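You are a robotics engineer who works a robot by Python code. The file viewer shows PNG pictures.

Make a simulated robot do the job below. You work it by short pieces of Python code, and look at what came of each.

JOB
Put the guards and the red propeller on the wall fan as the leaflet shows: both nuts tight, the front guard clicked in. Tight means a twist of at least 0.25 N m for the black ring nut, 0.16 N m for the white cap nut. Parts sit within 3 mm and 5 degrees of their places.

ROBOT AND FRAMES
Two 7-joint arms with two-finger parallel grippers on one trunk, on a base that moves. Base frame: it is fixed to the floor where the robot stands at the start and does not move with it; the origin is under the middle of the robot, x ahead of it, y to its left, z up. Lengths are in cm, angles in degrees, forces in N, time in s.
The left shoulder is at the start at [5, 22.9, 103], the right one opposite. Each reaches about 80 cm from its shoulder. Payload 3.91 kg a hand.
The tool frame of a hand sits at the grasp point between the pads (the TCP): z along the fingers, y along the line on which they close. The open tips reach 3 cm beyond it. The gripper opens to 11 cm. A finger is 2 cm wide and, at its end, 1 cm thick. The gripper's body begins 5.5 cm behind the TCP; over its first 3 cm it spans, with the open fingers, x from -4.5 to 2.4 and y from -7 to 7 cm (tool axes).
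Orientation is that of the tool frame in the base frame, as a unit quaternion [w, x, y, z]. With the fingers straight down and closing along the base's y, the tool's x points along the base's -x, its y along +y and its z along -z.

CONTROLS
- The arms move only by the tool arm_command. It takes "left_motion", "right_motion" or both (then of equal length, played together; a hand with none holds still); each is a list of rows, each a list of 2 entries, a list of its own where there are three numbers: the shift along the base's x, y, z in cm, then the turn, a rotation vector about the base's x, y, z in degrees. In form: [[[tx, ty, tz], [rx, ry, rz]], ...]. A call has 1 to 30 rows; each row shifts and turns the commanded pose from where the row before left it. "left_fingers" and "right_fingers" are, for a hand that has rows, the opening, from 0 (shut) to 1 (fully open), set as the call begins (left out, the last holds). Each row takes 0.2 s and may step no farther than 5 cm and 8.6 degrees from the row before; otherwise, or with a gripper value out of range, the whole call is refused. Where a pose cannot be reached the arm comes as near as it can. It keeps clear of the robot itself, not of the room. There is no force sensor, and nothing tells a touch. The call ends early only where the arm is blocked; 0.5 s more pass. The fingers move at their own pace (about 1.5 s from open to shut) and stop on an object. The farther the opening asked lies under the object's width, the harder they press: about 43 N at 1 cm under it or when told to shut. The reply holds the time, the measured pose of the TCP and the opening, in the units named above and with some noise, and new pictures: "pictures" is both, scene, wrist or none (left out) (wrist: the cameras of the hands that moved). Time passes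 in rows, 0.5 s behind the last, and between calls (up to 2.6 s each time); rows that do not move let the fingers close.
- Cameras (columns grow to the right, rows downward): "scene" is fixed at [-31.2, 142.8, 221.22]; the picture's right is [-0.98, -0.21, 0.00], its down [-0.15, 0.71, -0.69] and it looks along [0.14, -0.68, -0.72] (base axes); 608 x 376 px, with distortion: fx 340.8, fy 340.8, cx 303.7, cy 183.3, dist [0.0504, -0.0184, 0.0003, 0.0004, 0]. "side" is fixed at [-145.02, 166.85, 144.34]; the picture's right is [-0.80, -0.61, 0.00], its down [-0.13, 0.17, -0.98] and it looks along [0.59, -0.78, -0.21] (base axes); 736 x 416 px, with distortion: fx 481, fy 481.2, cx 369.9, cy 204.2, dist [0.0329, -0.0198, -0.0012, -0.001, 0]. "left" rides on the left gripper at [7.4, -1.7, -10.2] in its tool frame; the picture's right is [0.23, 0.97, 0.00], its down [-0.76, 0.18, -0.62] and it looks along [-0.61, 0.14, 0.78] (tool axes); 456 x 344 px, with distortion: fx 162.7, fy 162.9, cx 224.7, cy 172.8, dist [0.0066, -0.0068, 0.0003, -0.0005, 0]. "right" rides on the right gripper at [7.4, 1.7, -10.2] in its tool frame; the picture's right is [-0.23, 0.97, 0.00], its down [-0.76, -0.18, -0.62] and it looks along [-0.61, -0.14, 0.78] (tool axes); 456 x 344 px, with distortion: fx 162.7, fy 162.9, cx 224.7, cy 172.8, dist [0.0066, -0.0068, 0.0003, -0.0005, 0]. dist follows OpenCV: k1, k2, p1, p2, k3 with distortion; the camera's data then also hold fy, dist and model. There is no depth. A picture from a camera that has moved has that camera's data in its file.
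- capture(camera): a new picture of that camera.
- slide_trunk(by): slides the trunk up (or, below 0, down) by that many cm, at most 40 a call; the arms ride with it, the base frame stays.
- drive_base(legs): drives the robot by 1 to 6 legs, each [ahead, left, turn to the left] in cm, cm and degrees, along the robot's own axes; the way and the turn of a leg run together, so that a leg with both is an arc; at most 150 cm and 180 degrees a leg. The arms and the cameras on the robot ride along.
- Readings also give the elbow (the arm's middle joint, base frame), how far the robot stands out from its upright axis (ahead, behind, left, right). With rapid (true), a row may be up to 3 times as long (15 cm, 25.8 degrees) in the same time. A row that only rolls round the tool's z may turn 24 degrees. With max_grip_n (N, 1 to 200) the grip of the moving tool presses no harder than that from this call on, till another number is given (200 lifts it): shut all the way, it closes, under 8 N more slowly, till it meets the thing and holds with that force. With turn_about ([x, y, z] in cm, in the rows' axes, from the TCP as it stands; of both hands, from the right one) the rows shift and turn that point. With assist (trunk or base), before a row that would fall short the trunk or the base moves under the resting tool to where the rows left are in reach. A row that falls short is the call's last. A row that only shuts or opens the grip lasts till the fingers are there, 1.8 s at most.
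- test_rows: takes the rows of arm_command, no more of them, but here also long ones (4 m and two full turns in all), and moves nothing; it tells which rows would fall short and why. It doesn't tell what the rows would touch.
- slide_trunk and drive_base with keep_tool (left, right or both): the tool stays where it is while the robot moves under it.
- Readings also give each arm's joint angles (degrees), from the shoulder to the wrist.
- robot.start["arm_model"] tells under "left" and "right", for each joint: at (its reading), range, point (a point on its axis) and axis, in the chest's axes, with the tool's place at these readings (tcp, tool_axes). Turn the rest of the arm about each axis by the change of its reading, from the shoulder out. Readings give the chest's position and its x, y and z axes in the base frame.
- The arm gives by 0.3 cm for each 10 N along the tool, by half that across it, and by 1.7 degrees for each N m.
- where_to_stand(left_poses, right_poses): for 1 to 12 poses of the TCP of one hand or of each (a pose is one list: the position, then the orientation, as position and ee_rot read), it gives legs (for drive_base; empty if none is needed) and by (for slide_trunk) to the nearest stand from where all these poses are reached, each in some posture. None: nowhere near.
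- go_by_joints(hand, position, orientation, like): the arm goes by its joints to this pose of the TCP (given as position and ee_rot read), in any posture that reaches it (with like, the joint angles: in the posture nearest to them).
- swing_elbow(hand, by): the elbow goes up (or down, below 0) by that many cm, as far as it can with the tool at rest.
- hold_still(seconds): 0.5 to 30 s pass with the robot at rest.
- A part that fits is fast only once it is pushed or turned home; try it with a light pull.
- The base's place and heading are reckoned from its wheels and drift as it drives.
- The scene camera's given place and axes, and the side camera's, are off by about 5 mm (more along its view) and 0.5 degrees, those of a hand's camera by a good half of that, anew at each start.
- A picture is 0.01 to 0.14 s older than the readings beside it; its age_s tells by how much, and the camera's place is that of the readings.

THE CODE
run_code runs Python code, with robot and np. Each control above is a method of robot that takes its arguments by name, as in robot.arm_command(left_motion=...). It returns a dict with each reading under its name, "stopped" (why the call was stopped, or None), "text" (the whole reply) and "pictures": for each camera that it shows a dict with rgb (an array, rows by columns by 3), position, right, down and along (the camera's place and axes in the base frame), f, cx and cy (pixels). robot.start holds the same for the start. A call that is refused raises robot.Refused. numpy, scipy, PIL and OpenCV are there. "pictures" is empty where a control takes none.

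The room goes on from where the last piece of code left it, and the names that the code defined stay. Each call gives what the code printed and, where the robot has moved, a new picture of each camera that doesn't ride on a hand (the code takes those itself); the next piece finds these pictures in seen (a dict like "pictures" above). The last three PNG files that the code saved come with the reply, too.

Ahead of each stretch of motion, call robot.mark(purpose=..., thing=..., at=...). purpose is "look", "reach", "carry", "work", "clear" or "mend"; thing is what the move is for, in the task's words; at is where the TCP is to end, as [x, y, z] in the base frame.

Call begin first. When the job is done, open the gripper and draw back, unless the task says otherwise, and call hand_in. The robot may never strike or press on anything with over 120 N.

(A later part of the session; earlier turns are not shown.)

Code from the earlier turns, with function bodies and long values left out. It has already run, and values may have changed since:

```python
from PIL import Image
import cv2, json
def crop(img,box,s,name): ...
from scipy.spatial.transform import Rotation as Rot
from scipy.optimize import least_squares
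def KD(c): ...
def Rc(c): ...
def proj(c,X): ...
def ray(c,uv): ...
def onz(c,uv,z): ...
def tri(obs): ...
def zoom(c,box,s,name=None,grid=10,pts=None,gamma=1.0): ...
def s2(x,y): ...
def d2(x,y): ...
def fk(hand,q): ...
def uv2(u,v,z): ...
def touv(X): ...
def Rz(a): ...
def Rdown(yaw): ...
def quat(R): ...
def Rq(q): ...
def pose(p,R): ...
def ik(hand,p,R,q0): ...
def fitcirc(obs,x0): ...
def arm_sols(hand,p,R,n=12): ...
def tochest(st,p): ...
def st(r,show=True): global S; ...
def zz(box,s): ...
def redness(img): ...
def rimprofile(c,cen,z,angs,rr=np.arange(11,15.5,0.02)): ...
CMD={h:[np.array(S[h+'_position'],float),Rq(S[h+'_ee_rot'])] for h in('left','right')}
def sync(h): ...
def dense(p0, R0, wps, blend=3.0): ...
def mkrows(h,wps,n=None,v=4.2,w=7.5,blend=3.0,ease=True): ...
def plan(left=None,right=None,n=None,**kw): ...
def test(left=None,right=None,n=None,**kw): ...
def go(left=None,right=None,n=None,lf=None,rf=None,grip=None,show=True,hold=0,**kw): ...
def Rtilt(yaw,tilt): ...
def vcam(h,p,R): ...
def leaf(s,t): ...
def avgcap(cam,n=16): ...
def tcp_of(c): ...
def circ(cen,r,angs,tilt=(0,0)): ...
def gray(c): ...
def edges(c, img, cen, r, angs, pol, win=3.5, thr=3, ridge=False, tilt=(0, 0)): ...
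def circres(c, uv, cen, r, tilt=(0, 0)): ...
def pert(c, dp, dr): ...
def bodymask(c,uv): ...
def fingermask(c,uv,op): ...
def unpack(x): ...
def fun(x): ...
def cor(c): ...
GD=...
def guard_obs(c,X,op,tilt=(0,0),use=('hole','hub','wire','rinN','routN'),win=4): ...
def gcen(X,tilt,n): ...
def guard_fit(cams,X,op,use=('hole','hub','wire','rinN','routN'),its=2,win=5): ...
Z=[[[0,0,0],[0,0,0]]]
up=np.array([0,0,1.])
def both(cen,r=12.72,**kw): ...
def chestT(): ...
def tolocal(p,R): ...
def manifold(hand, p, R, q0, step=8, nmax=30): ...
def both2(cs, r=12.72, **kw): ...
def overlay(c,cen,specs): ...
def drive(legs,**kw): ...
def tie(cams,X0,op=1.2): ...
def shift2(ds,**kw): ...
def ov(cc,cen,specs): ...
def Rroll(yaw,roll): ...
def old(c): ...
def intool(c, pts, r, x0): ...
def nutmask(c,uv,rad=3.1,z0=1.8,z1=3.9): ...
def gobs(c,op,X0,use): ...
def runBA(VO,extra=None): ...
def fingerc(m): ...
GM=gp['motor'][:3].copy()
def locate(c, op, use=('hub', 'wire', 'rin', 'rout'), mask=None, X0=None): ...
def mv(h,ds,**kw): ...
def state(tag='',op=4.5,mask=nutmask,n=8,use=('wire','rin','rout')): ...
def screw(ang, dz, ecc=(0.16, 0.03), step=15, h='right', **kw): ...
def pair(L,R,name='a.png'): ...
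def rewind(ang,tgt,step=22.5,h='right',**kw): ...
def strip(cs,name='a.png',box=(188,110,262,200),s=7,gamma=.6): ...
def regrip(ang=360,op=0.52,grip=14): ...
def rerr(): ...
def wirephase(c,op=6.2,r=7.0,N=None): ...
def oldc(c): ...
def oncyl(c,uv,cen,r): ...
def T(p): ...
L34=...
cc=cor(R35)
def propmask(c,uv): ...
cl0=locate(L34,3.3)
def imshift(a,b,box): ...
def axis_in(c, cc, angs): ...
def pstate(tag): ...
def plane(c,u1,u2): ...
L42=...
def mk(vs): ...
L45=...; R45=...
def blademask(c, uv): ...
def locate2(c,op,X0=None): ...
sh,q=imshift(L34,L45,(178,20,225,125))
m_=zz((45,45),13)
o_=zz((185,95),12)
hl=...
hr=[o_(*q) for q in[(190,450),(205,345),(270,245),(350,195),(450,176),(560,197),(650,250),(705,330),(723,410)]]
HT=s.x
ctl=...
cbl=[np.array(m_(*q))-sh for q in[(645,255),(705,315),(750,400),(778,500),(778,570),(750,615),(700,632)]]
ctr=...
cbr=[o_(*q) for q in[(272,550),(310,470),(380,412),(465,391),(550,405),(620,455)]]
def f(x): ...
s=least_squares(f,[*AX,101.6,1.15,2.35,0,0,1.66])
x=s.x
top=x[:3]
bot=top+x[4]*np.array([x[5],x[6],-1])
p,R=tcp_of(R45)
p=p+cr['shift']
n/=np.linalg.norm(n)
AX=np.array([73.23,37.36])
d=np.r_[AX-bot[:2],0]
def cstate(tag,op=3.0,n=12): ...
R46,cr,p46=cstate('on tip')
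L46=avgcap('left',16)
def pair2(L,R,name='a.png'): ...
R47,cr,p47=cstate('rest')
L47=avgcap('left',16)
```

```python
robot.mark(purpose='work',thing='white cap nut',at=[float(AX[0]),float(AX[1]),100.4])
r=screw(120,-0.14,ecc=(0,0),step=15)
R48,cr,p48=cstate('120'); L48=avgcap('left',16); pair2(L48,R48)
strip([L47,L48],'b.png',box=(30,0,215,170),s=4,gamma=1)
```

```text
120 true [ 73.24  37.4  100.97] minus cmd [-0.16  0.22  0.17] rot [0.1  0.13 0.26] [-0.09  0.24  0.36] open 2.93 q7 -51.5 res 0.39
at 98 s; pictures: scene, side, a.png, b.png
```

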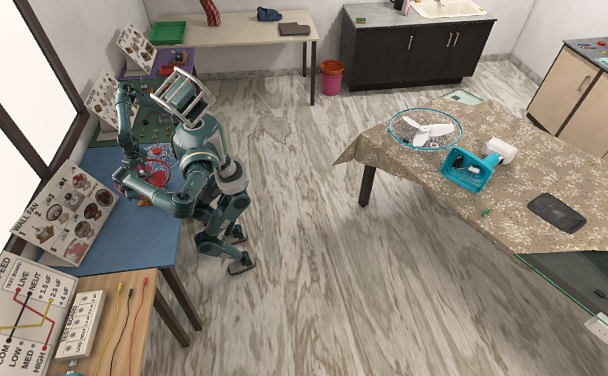

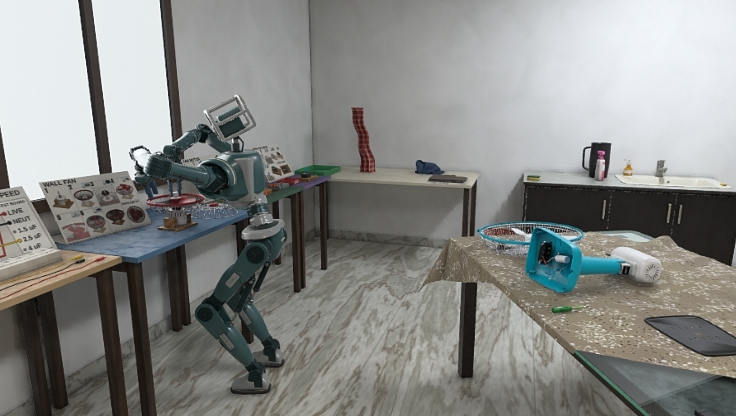

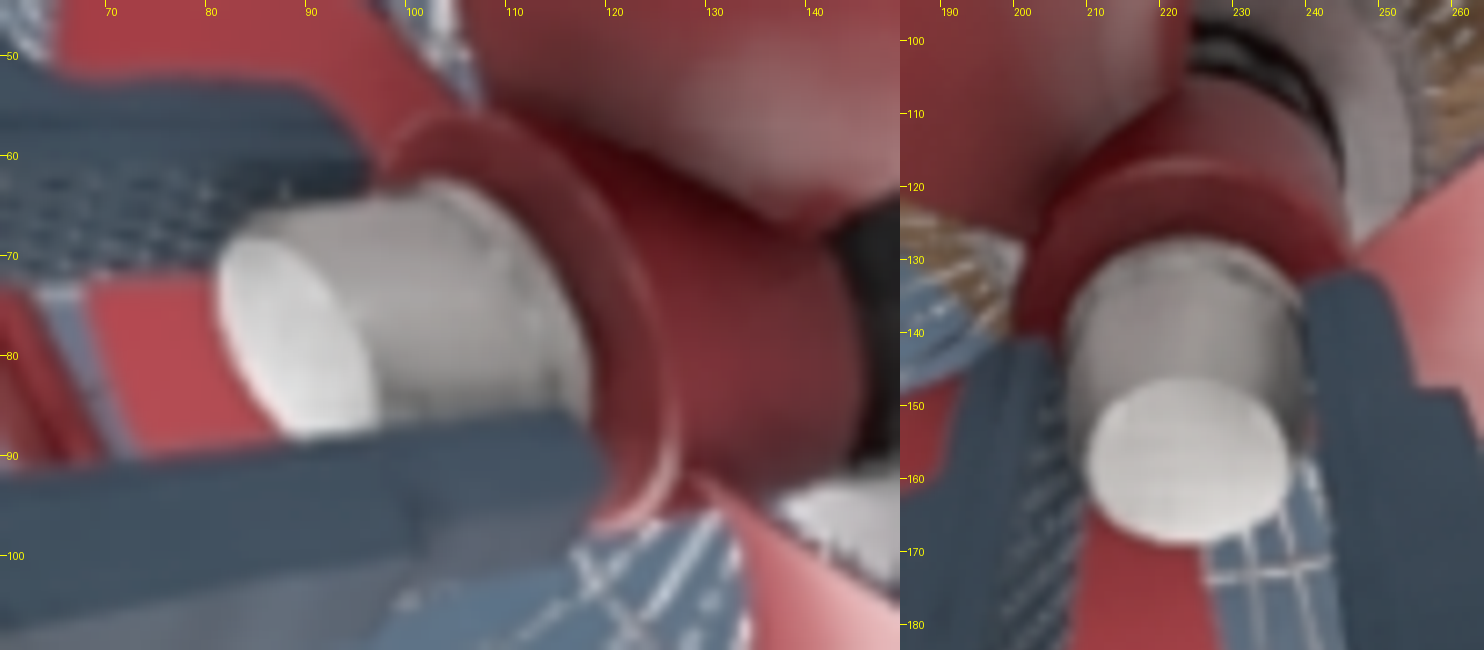

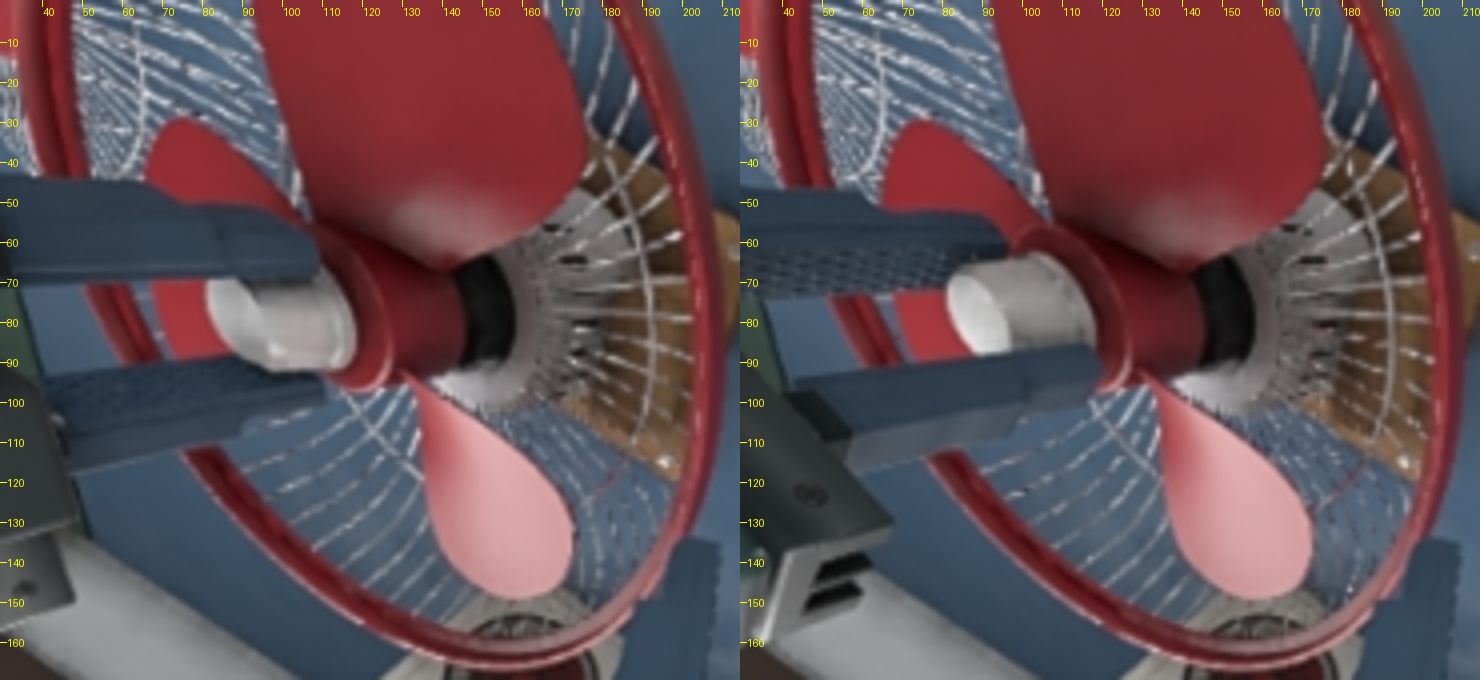

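```python
r=screw(100,-0.03,ecc=(0,0),step=17)
R49,cr,p49=cstate('220'); L49=avgcap('left',16); pair2(L49,R49)
strip([L48,L49],'b.png',box=(30,0,215,170),s=4,gamma=1)
```

```text
220 true [ 73.21  37.39 100.93] minus cmd [-0.19  0.21  0.16] rot [0.11 0.09 0.28] [-0.01  0.41  0.46] open 2.93 q7 37.1 res 0.41
at 100 s; pictures: scene, side, a.png, b.png
```

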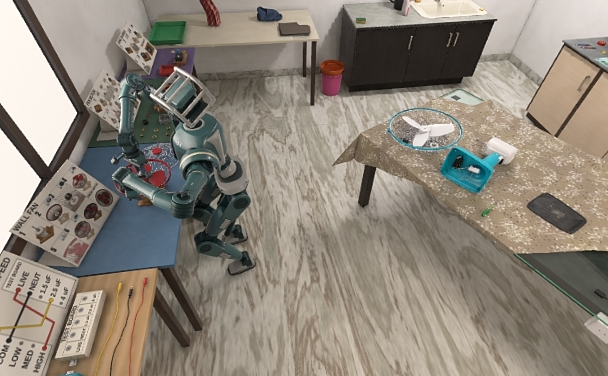

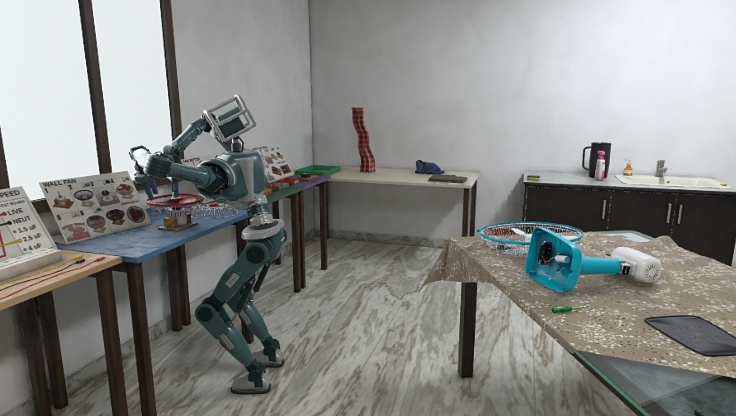

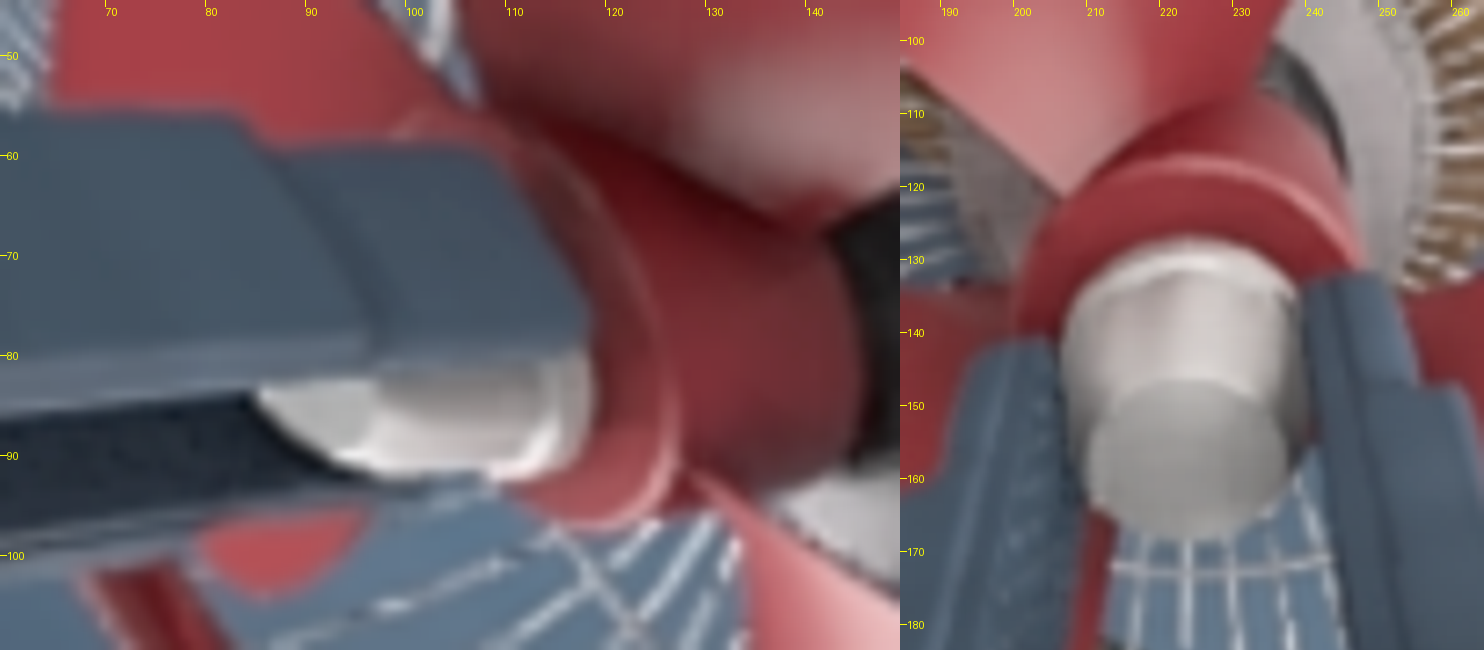

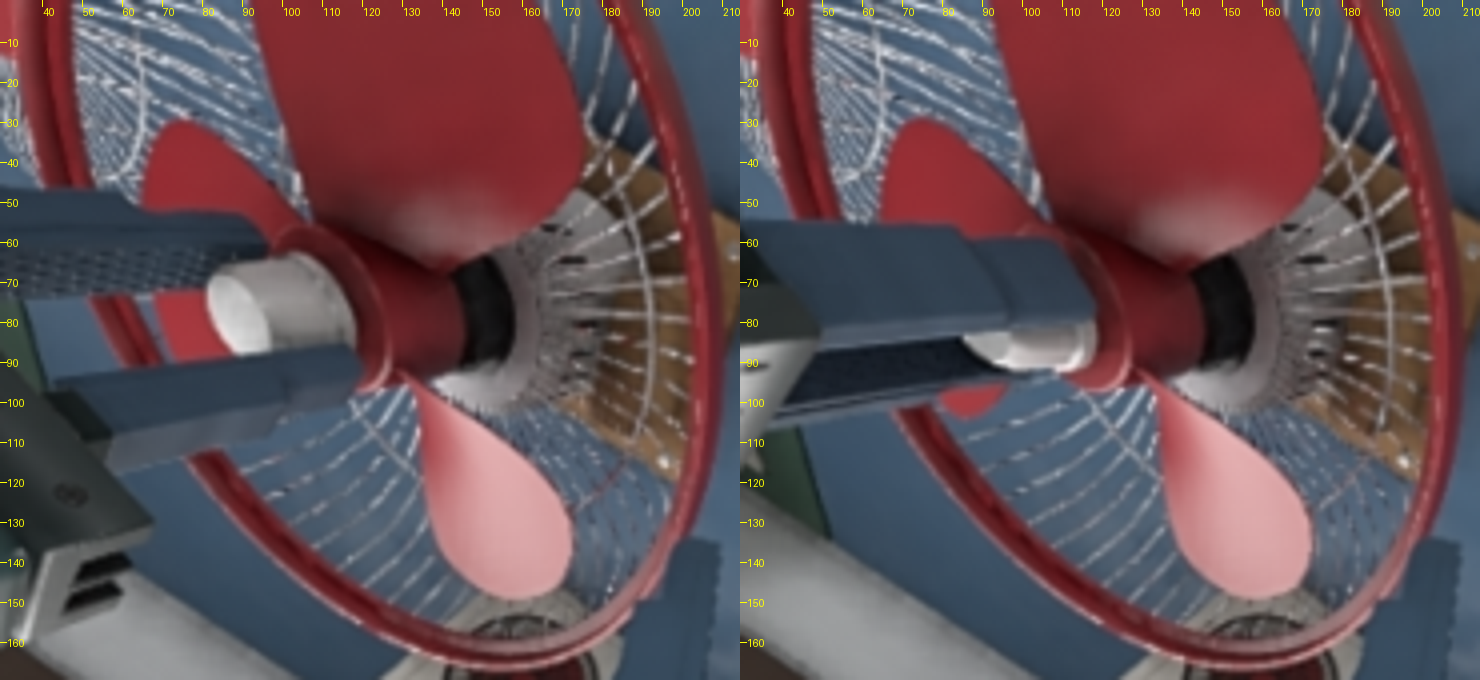

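```python
r=screw(140,0.12,ecc=(0,0),step=20)
R50,cr,p50=cstate('360'); L50=avgcap('left',24)
st(robot.arm_command(right_motion=Z,right_fingers=0.39),False)
R51,cr,p51=cstate('open',op=4.3); L51=avgcap('left',24)
strip([L47,L50,L51],'a.png',box=(70,50,135,105),s=8,gamma=.8); strip([R47,R50,R51],'b.png',box=(190,100,260,180),s=7.5,gamma=.8)
```

```text
360 true [ 73.24  37.28 100.93] minus cmd [-0.17  0.1   0.04] rot [0.29 0.3  0.15] [ 0.41 -0.01  0.11] open 2.93 q7 157.2 res 0.26
open true [ 73.32  37.34 100.82] minus cmd [-0.08  0.16 -0.07] rot [-0.21  0.13 -0.1 ] [-0.16 -0.03  0.11] open 4.33 q7 157.3 res 0.26
at 102 s; pictures: scene, side, a.png, b.png
```

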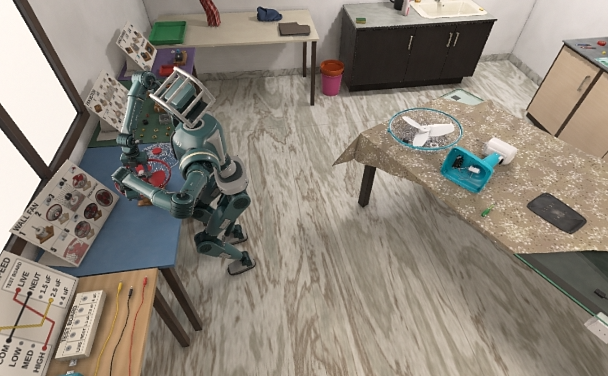

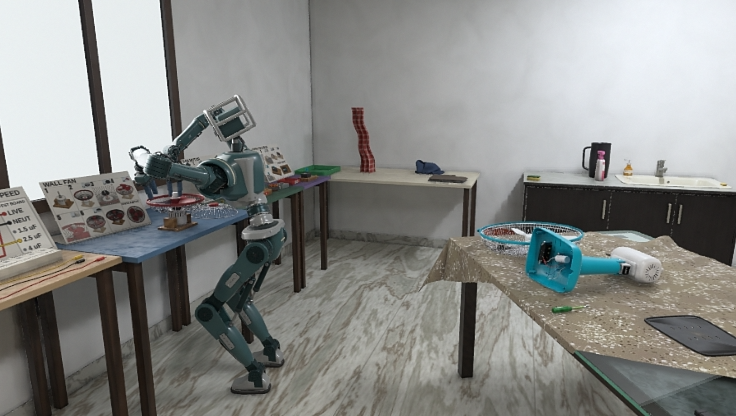

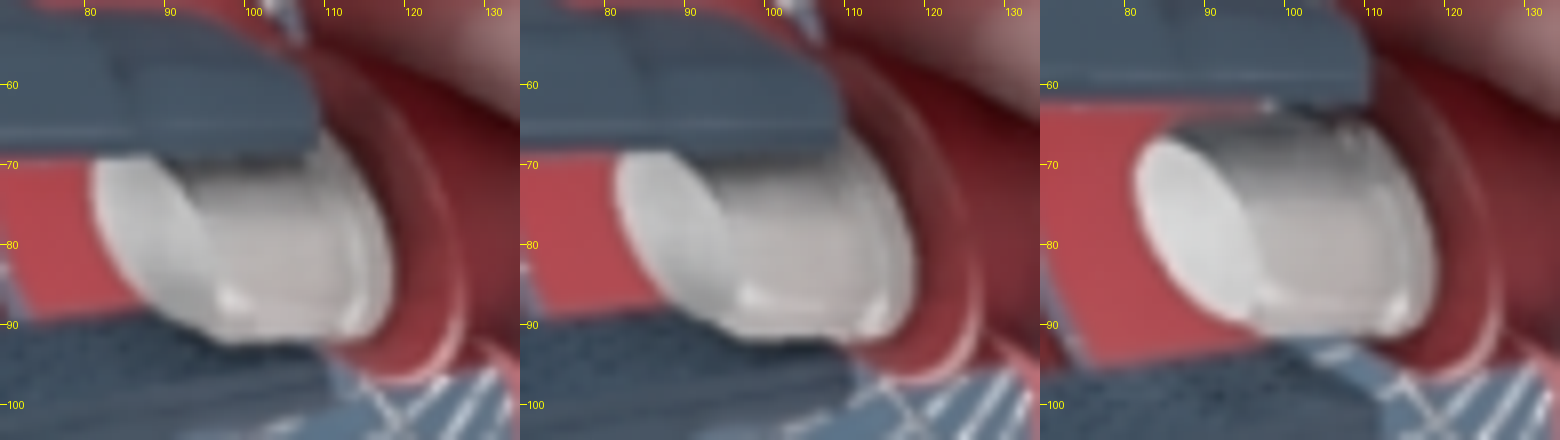

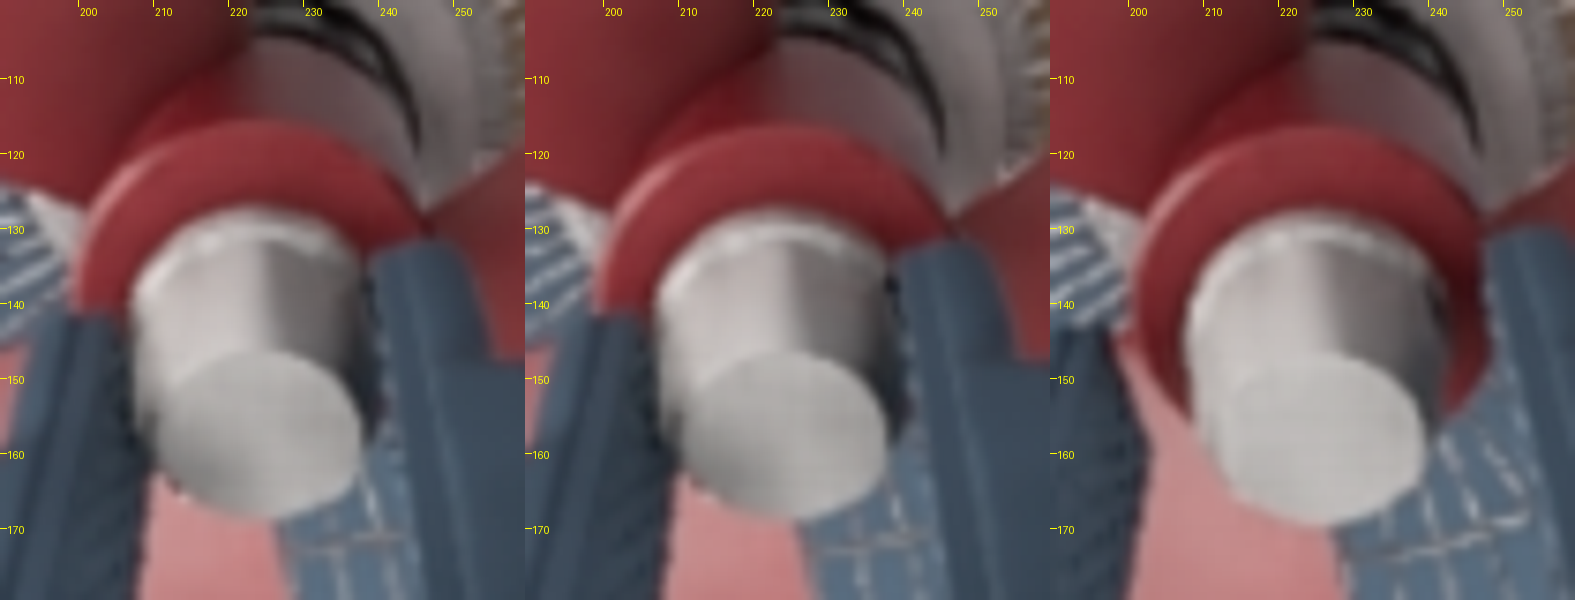

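```python
for a_,b_,nm in((L47,L50,'47-50'),(L47,L51,'47-51'),(L46,L47,'46-47')):
    print(nm,'cap top',imshift(a_,b_,(78,72,92,86))[0].round(2),'flange',imshift(a_,b_,(111,72,121,89))[0].round(2),'static hub/nut',imshift(a_,b_,(138,60,165,95))[0].round(2),'rim',imshift(a_,b_,(178,20,225,125))[0].round(2))
print('px per cm',(proj(cl0,[[*AX,99.8]])-proj(cl0,[[*AX,100.8]])).round(1),(proj(cl0,[[*AX,97.4]])-proj(cl0,[[*AX,98.4]])).round(1))
print('right: cap',imshift(R47,R50,(212,142,238,170))[0].round(2),'nut',imshift(R47,R50,(222,95,246,118))[0].round(2),'blade',imshift(R47,R50,(245,110,300,132))[0].round(2))
cc=locate2(R47,3.0); print((proj(cc,[[AX[0]+0.3,AX[1]-2.3,93.3]])-proj(cc,[[AX[0]+0.3,AX[1]-2.3,92.3]])).round(2))
def cappose(L,R,op):
    cr=locate2(R,op); sh,_=imshift(L34,L,(178,20,225,125)); gl=gray(L); gr=gray(R); cl=dict(cl0); cl['cx']=cl0['cx']+sh[0]; cl['cy']=cl0['cy']+sh[1]
    x=np.array([*AX,99.85]); 
    for it in range(2):
        u1=edges(cl,gl,x,1.12,range(255,400,10),-1,2.5); u2=edges(cl,gl,x-up*2.42,1.66,range(90,160,8),-1,2.5)
        u3=edges(cr,gr,x-up*2.42,1.66,range(230,330,8),-1,2.5)
        s=least_squares(lambda x:np.r_[circres(cl,u1,x,1.12),circres(cl,u2,x-up*2.42,1.66),circres(cr,u3,x-up*2.42,1.66)],x,loss='soft_l1',f_scale=.3); x=s.x
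    return x.round(3),np.median(abs(s.fun)).round(2)
print(cappose(L47,R47,3.0),cappose(L50,R50,3.0),cappose(L51,R51,4.3))
```

```text
47-50 cap top [ 0.51 -0.29] flange [ 0.23 -0.61] static hub/nut [-0.42 -0.07] rim [-0.47 -0.13]
47-51 cap top [ 0.74 -0.25] flange [ 0.36 -1.44] static hub/nut [-0.35 -0.39] rim [-0.28 -0.4 ]
Traceback (most recent call last):
  File "code82", line 3, in <module>
    print(nm,'cap top',imshift(a_,b_,(78,72,92,86))[0].round(2),'flange',imshift(a_,b_,(111,72,121,89))[0].round(2),'static hub/nut',imshift(a_,b_,(138,60,165,95))[0].round(2),'rim',imshift(a_,b_,(178,20,225,125))[0].round(2))
                       ~~~~~~~^^^^^^^^^^^^^^^^^^^^^
  File "code63", line 8, in imshift
    w=np.eye(2,3,dtype=np.float32); cc,w=cv2.findTransformECC(A_,B_,w,cv2.MOTION_TRANSLATION,(3,100,1e-6),None,1); return w[:,2],cc
                                         ~~~~~~~~~~~~~~~~~~~~^^^^^^^^^^^^^^^^^^^^^^^^^^^^^^^^^^^^^^^^^^^^^^^^^^^^
cv2.error: OpenCV(4.12.0) /io/opencv/modules/video/src/ecc.cpp:574: error: (-7:Iterations do not converge) NaN encountered. in function 'findTransformECC'
at 102 s; pictures: none, as the robot has not moved
```

```python
print('px per cm',(proj(cl0,[[*AX,99.8]])-proj(cl0,[[*AX,100.8]])).round(1),(proj(cl0,[[*AX,97.4]])-proj(cl0,[[*AX,98.4]])).round(1))
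def capz(L):
    sh,_=imshift(L42,L,(140,45,215,125)); sh=sh+imshift(L34,L42,(178,20,225,125))[0]; gl=gray(L); cl=dict(cl0); cl['cx']=cl0['cx']+sh[0]; cl['cy']=cl0['cy']+sh[1]
    z1,z2=99.7,97.3
    for it in range(2):
        u1=edges(cl,gl,[*AX,z1],1.12,range(275,365,8),-1,2.5); u2=edges(cl,gl,[*AX,z2],1.66,range(105,170,6),-1,2.5)
        z1=least_squares(lambda z:circres(cl,u1,[*AX,z[0]],1.12),[z1],loss='soft_l1',f_scale=.3).x[0]
        z2=least_squares(lambda z:circres(cl,u2,[*AX,z[0]],1.66),[z2],loss='soft_l1',f_scale=.3).x[0]
    return round(z1,3),round(z2,3)
for nm,L in(('47',L47),('48',L48),('50',L50),('51',L51)): print(nm,capz(L))
```

```text
px per cm [[ 9.  -0.7]] [[ 7.5 -0.5]]
47 (np.float64(99.782), np.float64(97.375))
48 (np.float64(99.738), np.float64(97.338))
50 (np.float64(99.674), np.float64(97.268))
51 (np.float64(99.686), np.float64(97.269))
at 102 s; pictures: none, as the robot has not moved
```

```python
OFF=np.array([-0.12,0.17,-0.06]); TURNS=[1.0]
def capstroke(ang=360,dz=-0.115,first=False,grip=18):
    if not first: st(robot.arm_command(right_motion=Z,right_fingers=0.36),False)
    rewind(360,np.r_[AX-OFF[:2],CMD['right'][0][2]],step=24)
    st(robot.arm_command(right_motion=Z*2,right_fingers=0,max_grip_n=grip),False); o=S['right_opening']
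    screw(ang,dz,ecc=(0,0),step=22.5); TURNS[0]+=ang/360
    R,cr,p=cstate('turns %.2f (closed %.2f)'%(TURNS[0],o)); L=avgcap('left',24)
    try: print('cap z',capz(L),'t',S['time_s'])
    except Exception as e: print('capz failed',e)
    return L,R
L52,R52=capstroke(first=True)
strip([L50,L52],'a.png',box=(30,0,215,170),s=4,gamma=1); strip([R50,R52],'b.png',box=(190,100,260,180),s=7.5,gamma=.8)
```

```text
turns 2.00 (closed 2.94) true [ 73.17  37.39 100.81] minus cmd [-0.18  0.2   0.04] rot [-0.22  0.19 -0.28] [-0.09  0.07 -0.21] open 2.95 q7 159.3 res 0.26
cap z (np.float64(99.53), np.float64(97.126)) t 110.8
at 111 s; pictures: scene, side, a.png, b.png
```

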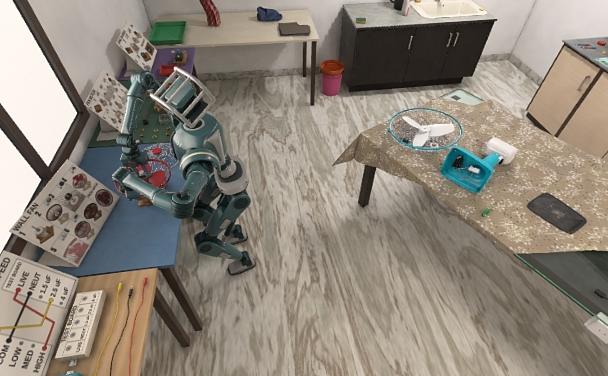

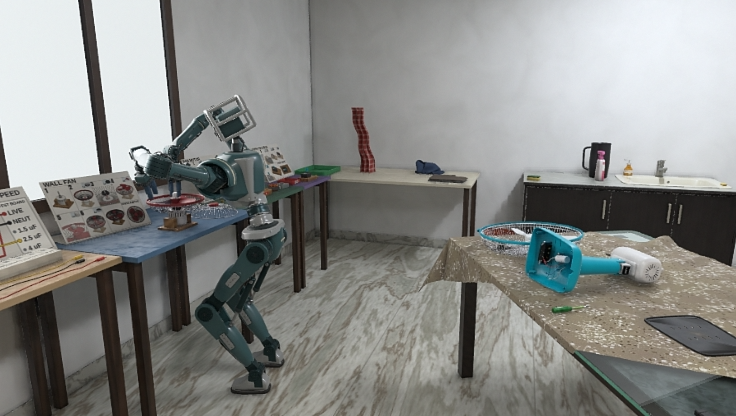

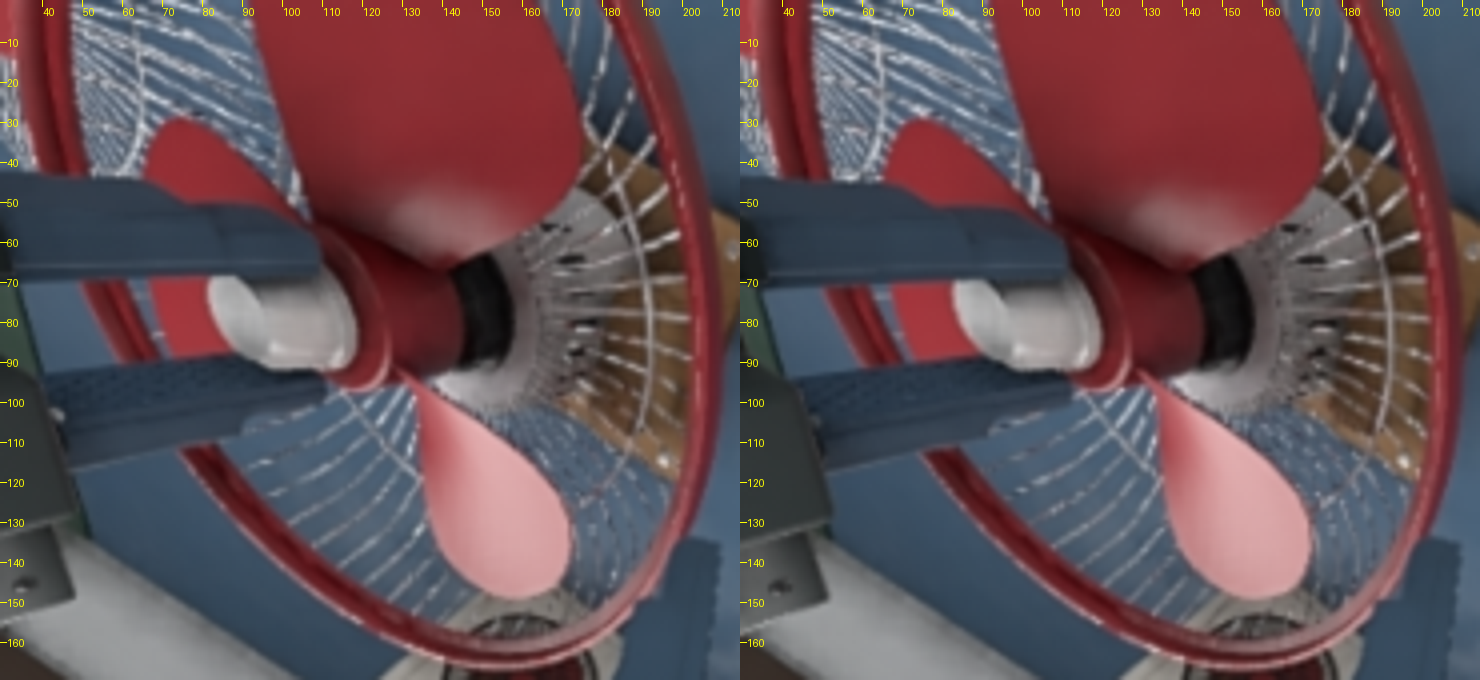

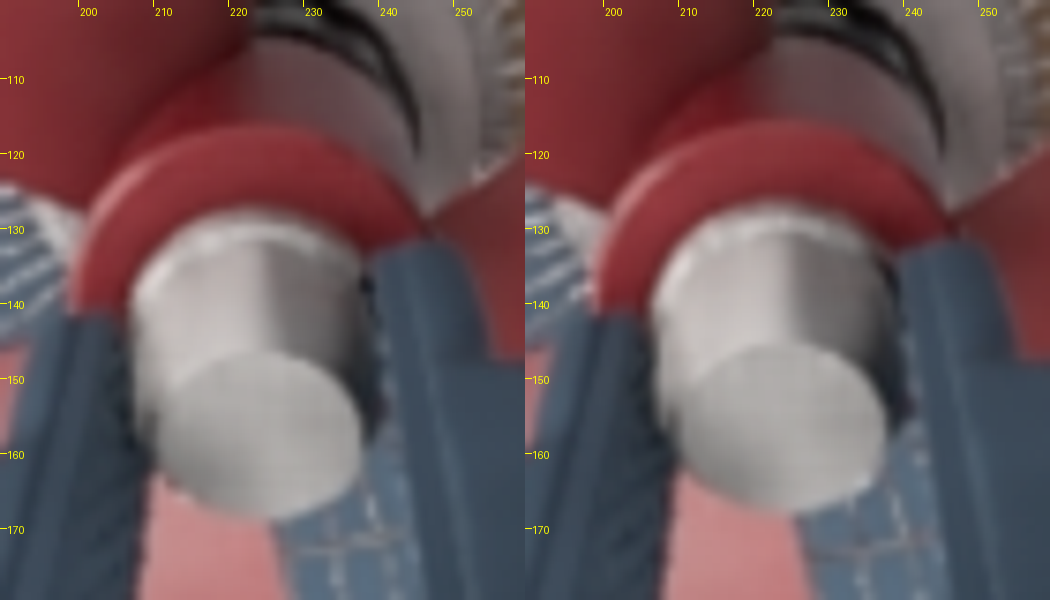

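```python
L53,R53=capstroke(dz=-0.125)
strip([L52,L53],'a.png',box=(30,0,215,170),s=4,gamma=1); strip([R52,R53],'b.png',box=(190,100,260,180),s=7.5,gamma=.8)
```

```text
turns 3.00 (closed 2.94) true [ 73.23  37.26 100.65] minus cmd [-0.12  0.07  0.  ] rot [ 0.01  0.29 -0.23] [ 0.13  0.19 -0.21] open 2.94 q7 161.6 res 0.23
cap z (np.float64(99.41), np.float64(97.016)) t 119.8
at 120 s; pictures: scene, side, a.png, b.png
```

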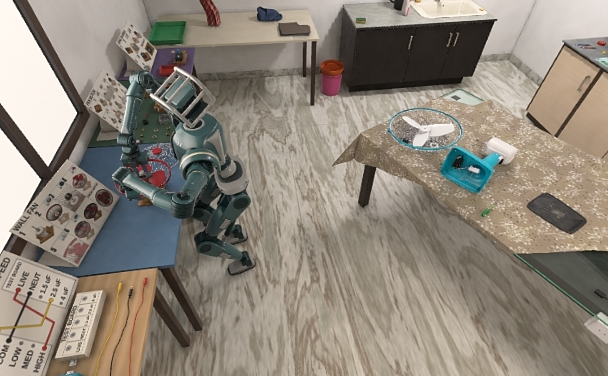

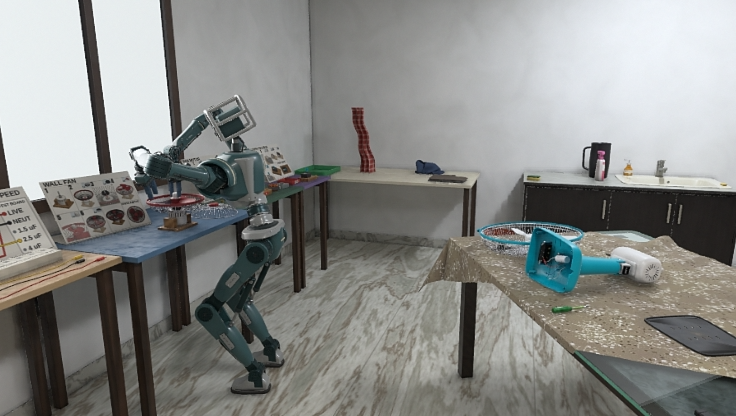

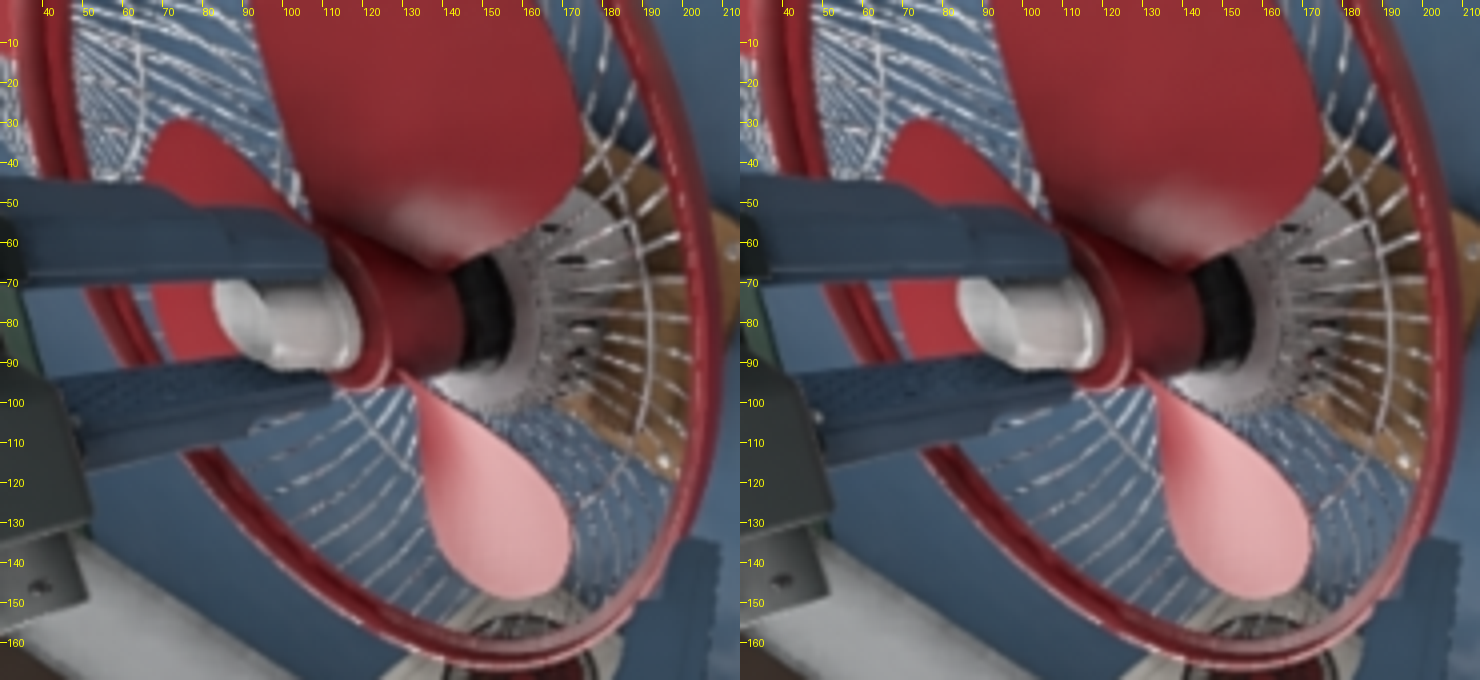

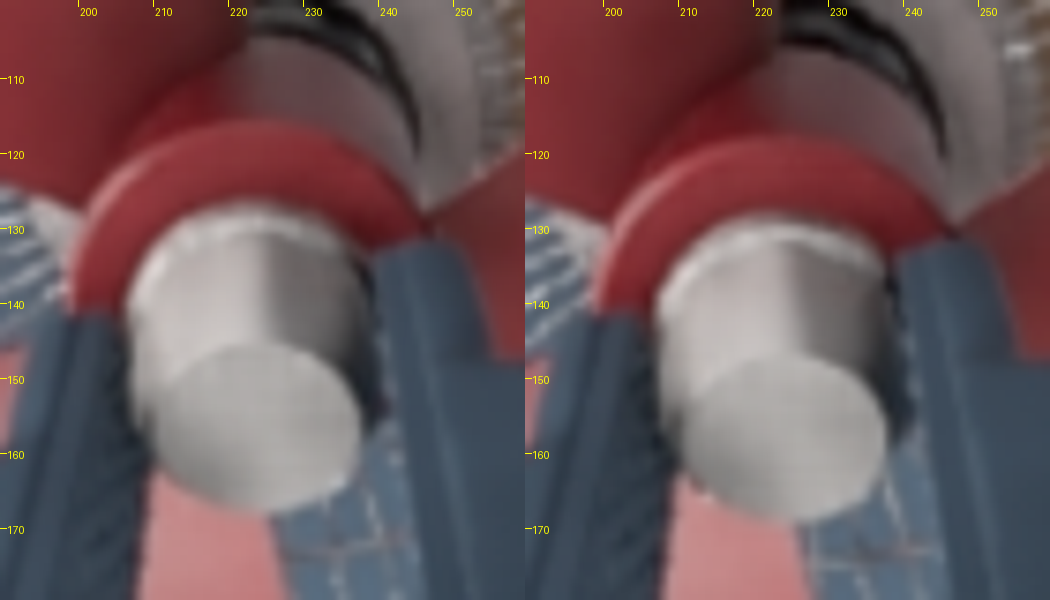

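```python
L54,R54=capstroke(ang=170,dz=-0.06)
strip([L53,L54],'a.png',box=(30,0,215,170),s=4,gamma=1); strip([R53,R54],'b.png',box=(190,100,260,180),s=7.5,gamma=.8)
```

```text
turns 3.47 (closed 2.94) true [ 73.2   37.42 100.53] minus cmd [-0.15  0.23 -0.06] rot [0.22 0.38 0.19] [-0.01  0.67  0.16] open 2.94 q7 0.8 res 0.36
cap z (np.float64(99.361), np.float64(96.971)) t 127.3
at 127 s; pictures: scene, side, a.png, b.png
```

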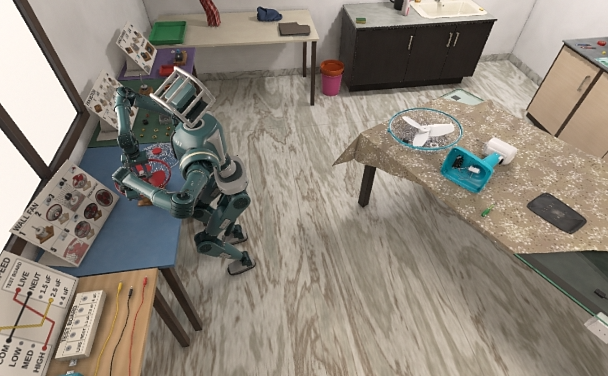

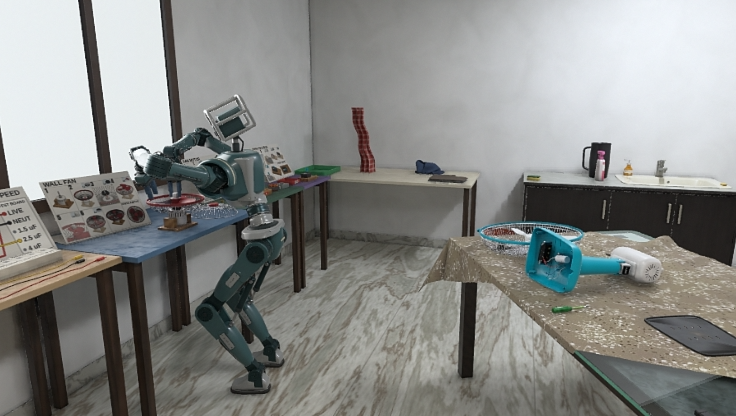

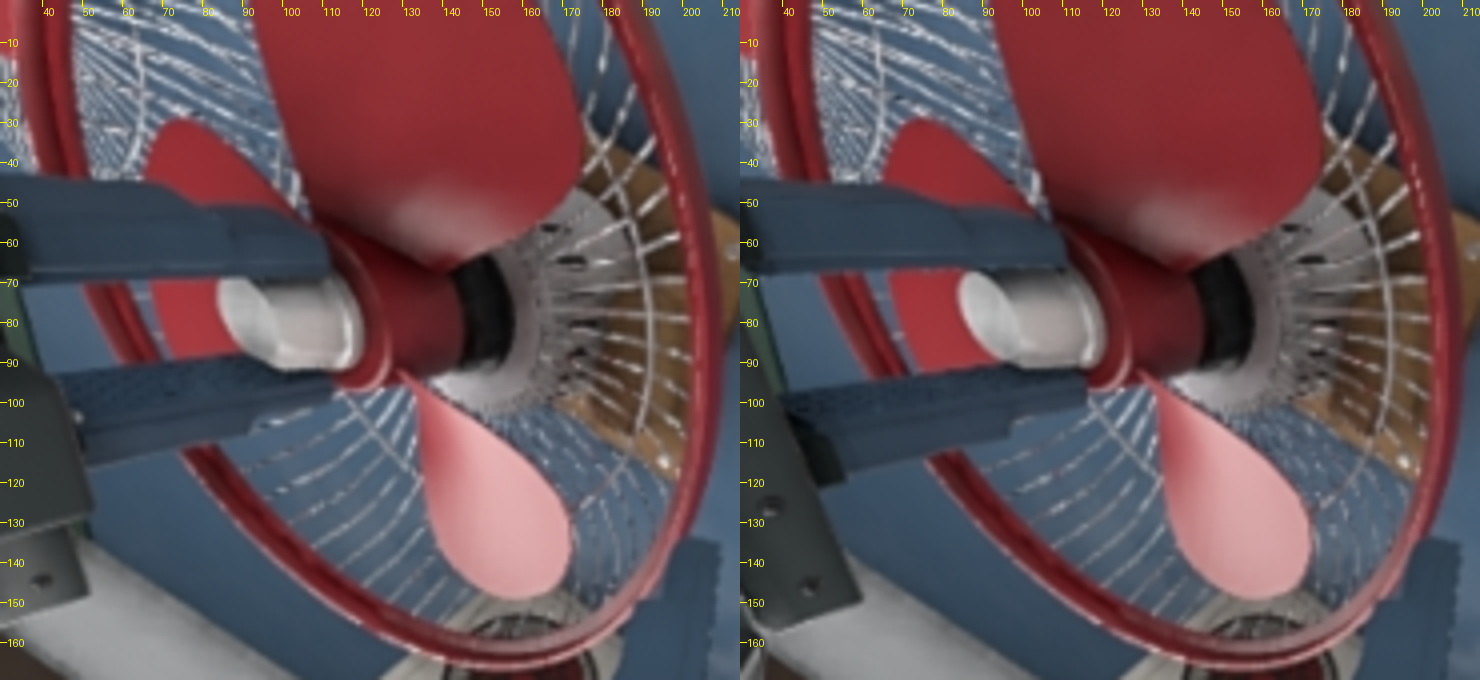

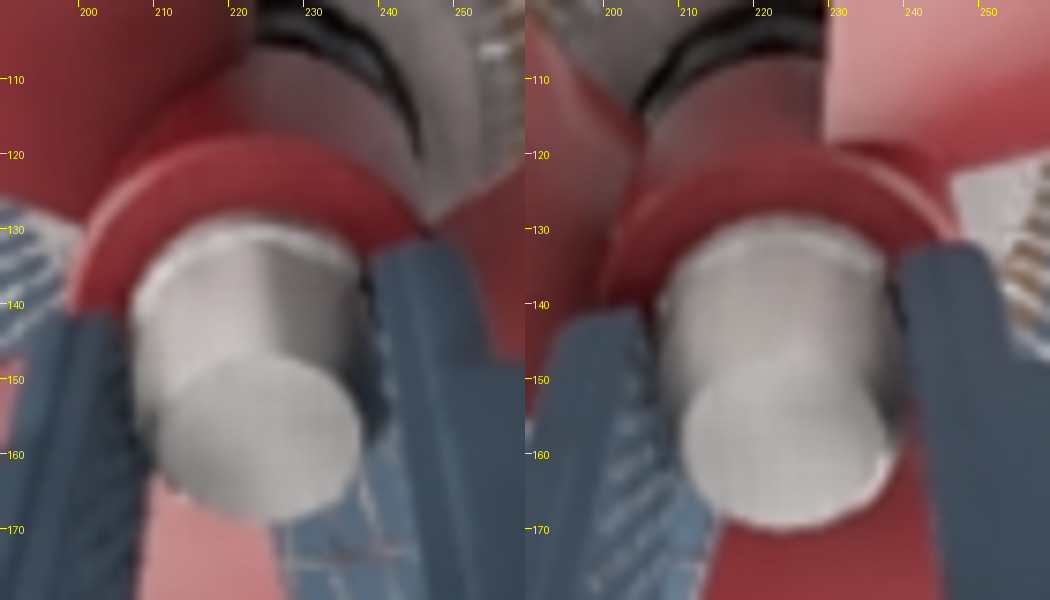

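```python
def capturn(ang,dz,step=22.5,**kw):
    screw(ang,dz,ecc=(0,0),step=step,**kw); TURNS[0]+=ang/360
    R,cr,p=cstate('turns %.2f'%TURNS[0]); L=avgcap('left',24)
    try: print('cap z',capz(L),'t',S['time_s'])
    except Exception as e: print('capz failed',e)
    return L,R
L55,R55=capturn(190,-0.065)
strip([L53,L55],'a.png',box=(30,0,215,170),s=4,gamma=1); strip([R53,R55],'b.png',box=(190,100,260,180),s=7.5,gamma=.8)
```

```text
turns 4.00 true [ 73.23  37.33 100.52] minus cmd [-0.12  0.14 -0.  ] rot [-0.37  0.17 -0.16] [-0.16 -0.03 -0.05] open 2.95 q7 163.2 res 0.23
cap z (np.float64(99.298), np.float64(96.913)) t 129.6
at 130 s; pictures: scene, side, a.png, b.png
```

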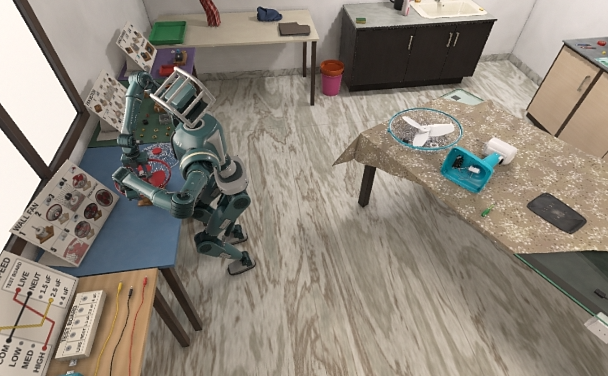

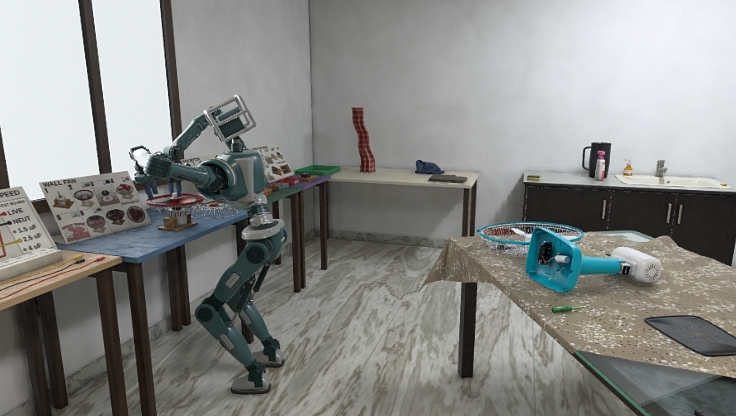

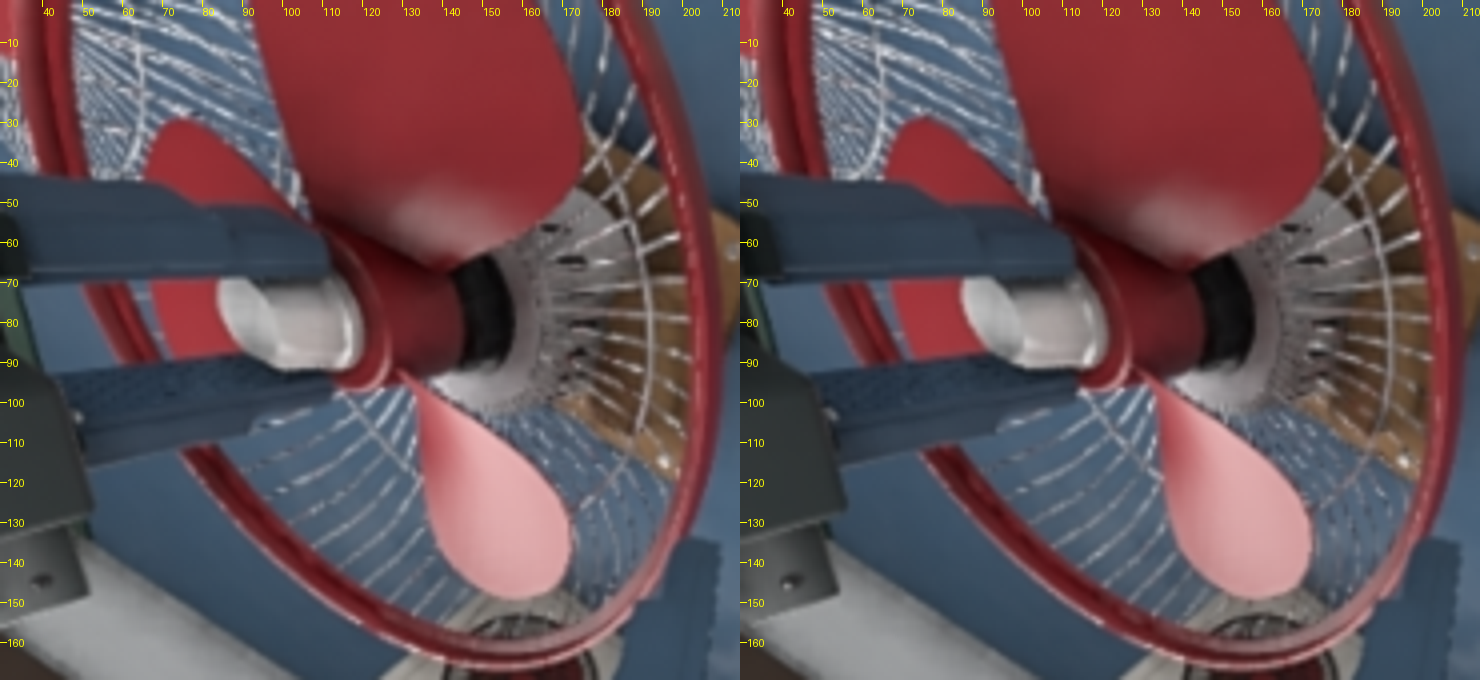

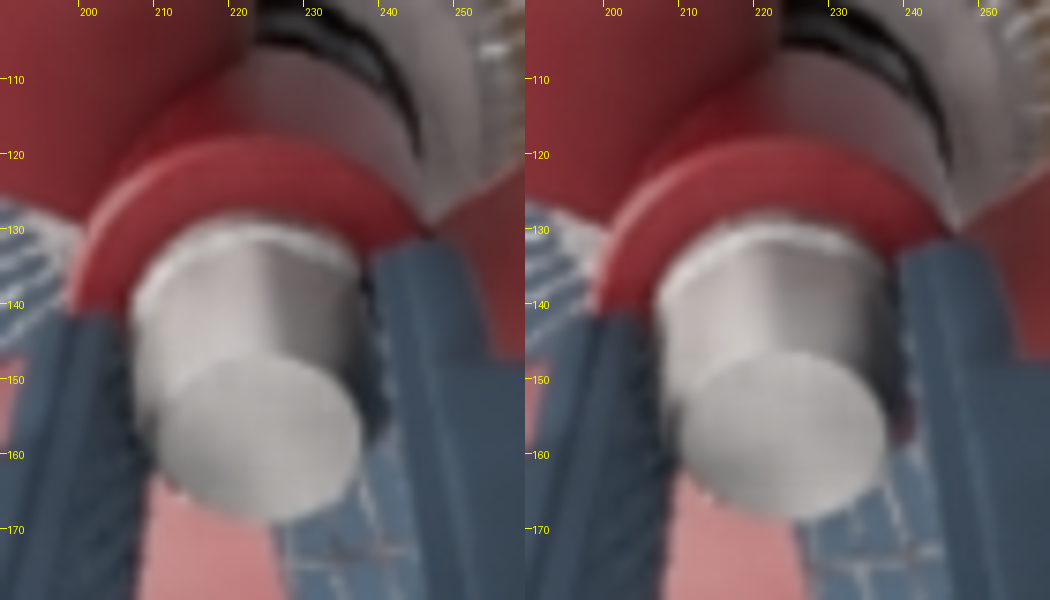

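```python
st(robot.arm_command(right_motion=Z,right_fingers=0.36),False)
R56a,_,_=cstate('open',op=4.0)
rewind(360,np.r_[AX-OFF[:2],CMD['right'][0][2]],step=24)
st(robot.arm_command(right_motion=Z*2,right_fingers=0,max_grip_n=18),False)
R56,_,_=cstate('closed'); L56=avgcap('left',24)
L57,R57=capturn(65,-0.02,step=13)
strip([L56,L57],'a.png',box=(30,0,215,170),s=4,gamma=1); strip([R56a,R56,R57],'b.png',box=(195,115,255,180),s=8.5,gamma=.8)
```

```text
open true [ 73.41  37.46 100.43] minus cmd [ 0.06  0.27 -0.1 ] rot [-0.41  0.1  -0.35] [-0.16 -0.03 -0.21] open 3.96 q7 163.2 res 0.28
closed true [ 73.19  37.42 100.35] minus cmd [-0.16  0.23 -0.18] rot [-0.03  0.29 -0.08] [0.07 0.09 0.04] open 2.96 q7 -163.0 res 0.23
turns 4.18 true [ 73.23  37.41 100.48] minus cmd [-0.12  0.22 -0.02] rot [0.27 0.16 0.24] [0.11 0.04 0.43] open 2.89 q7 -99.7 res 0.4
cap z (np.float64(99.7), np.float64(96.707)) t 136.3
at 136 s; pictures: scene, side, a.png, b.png
```

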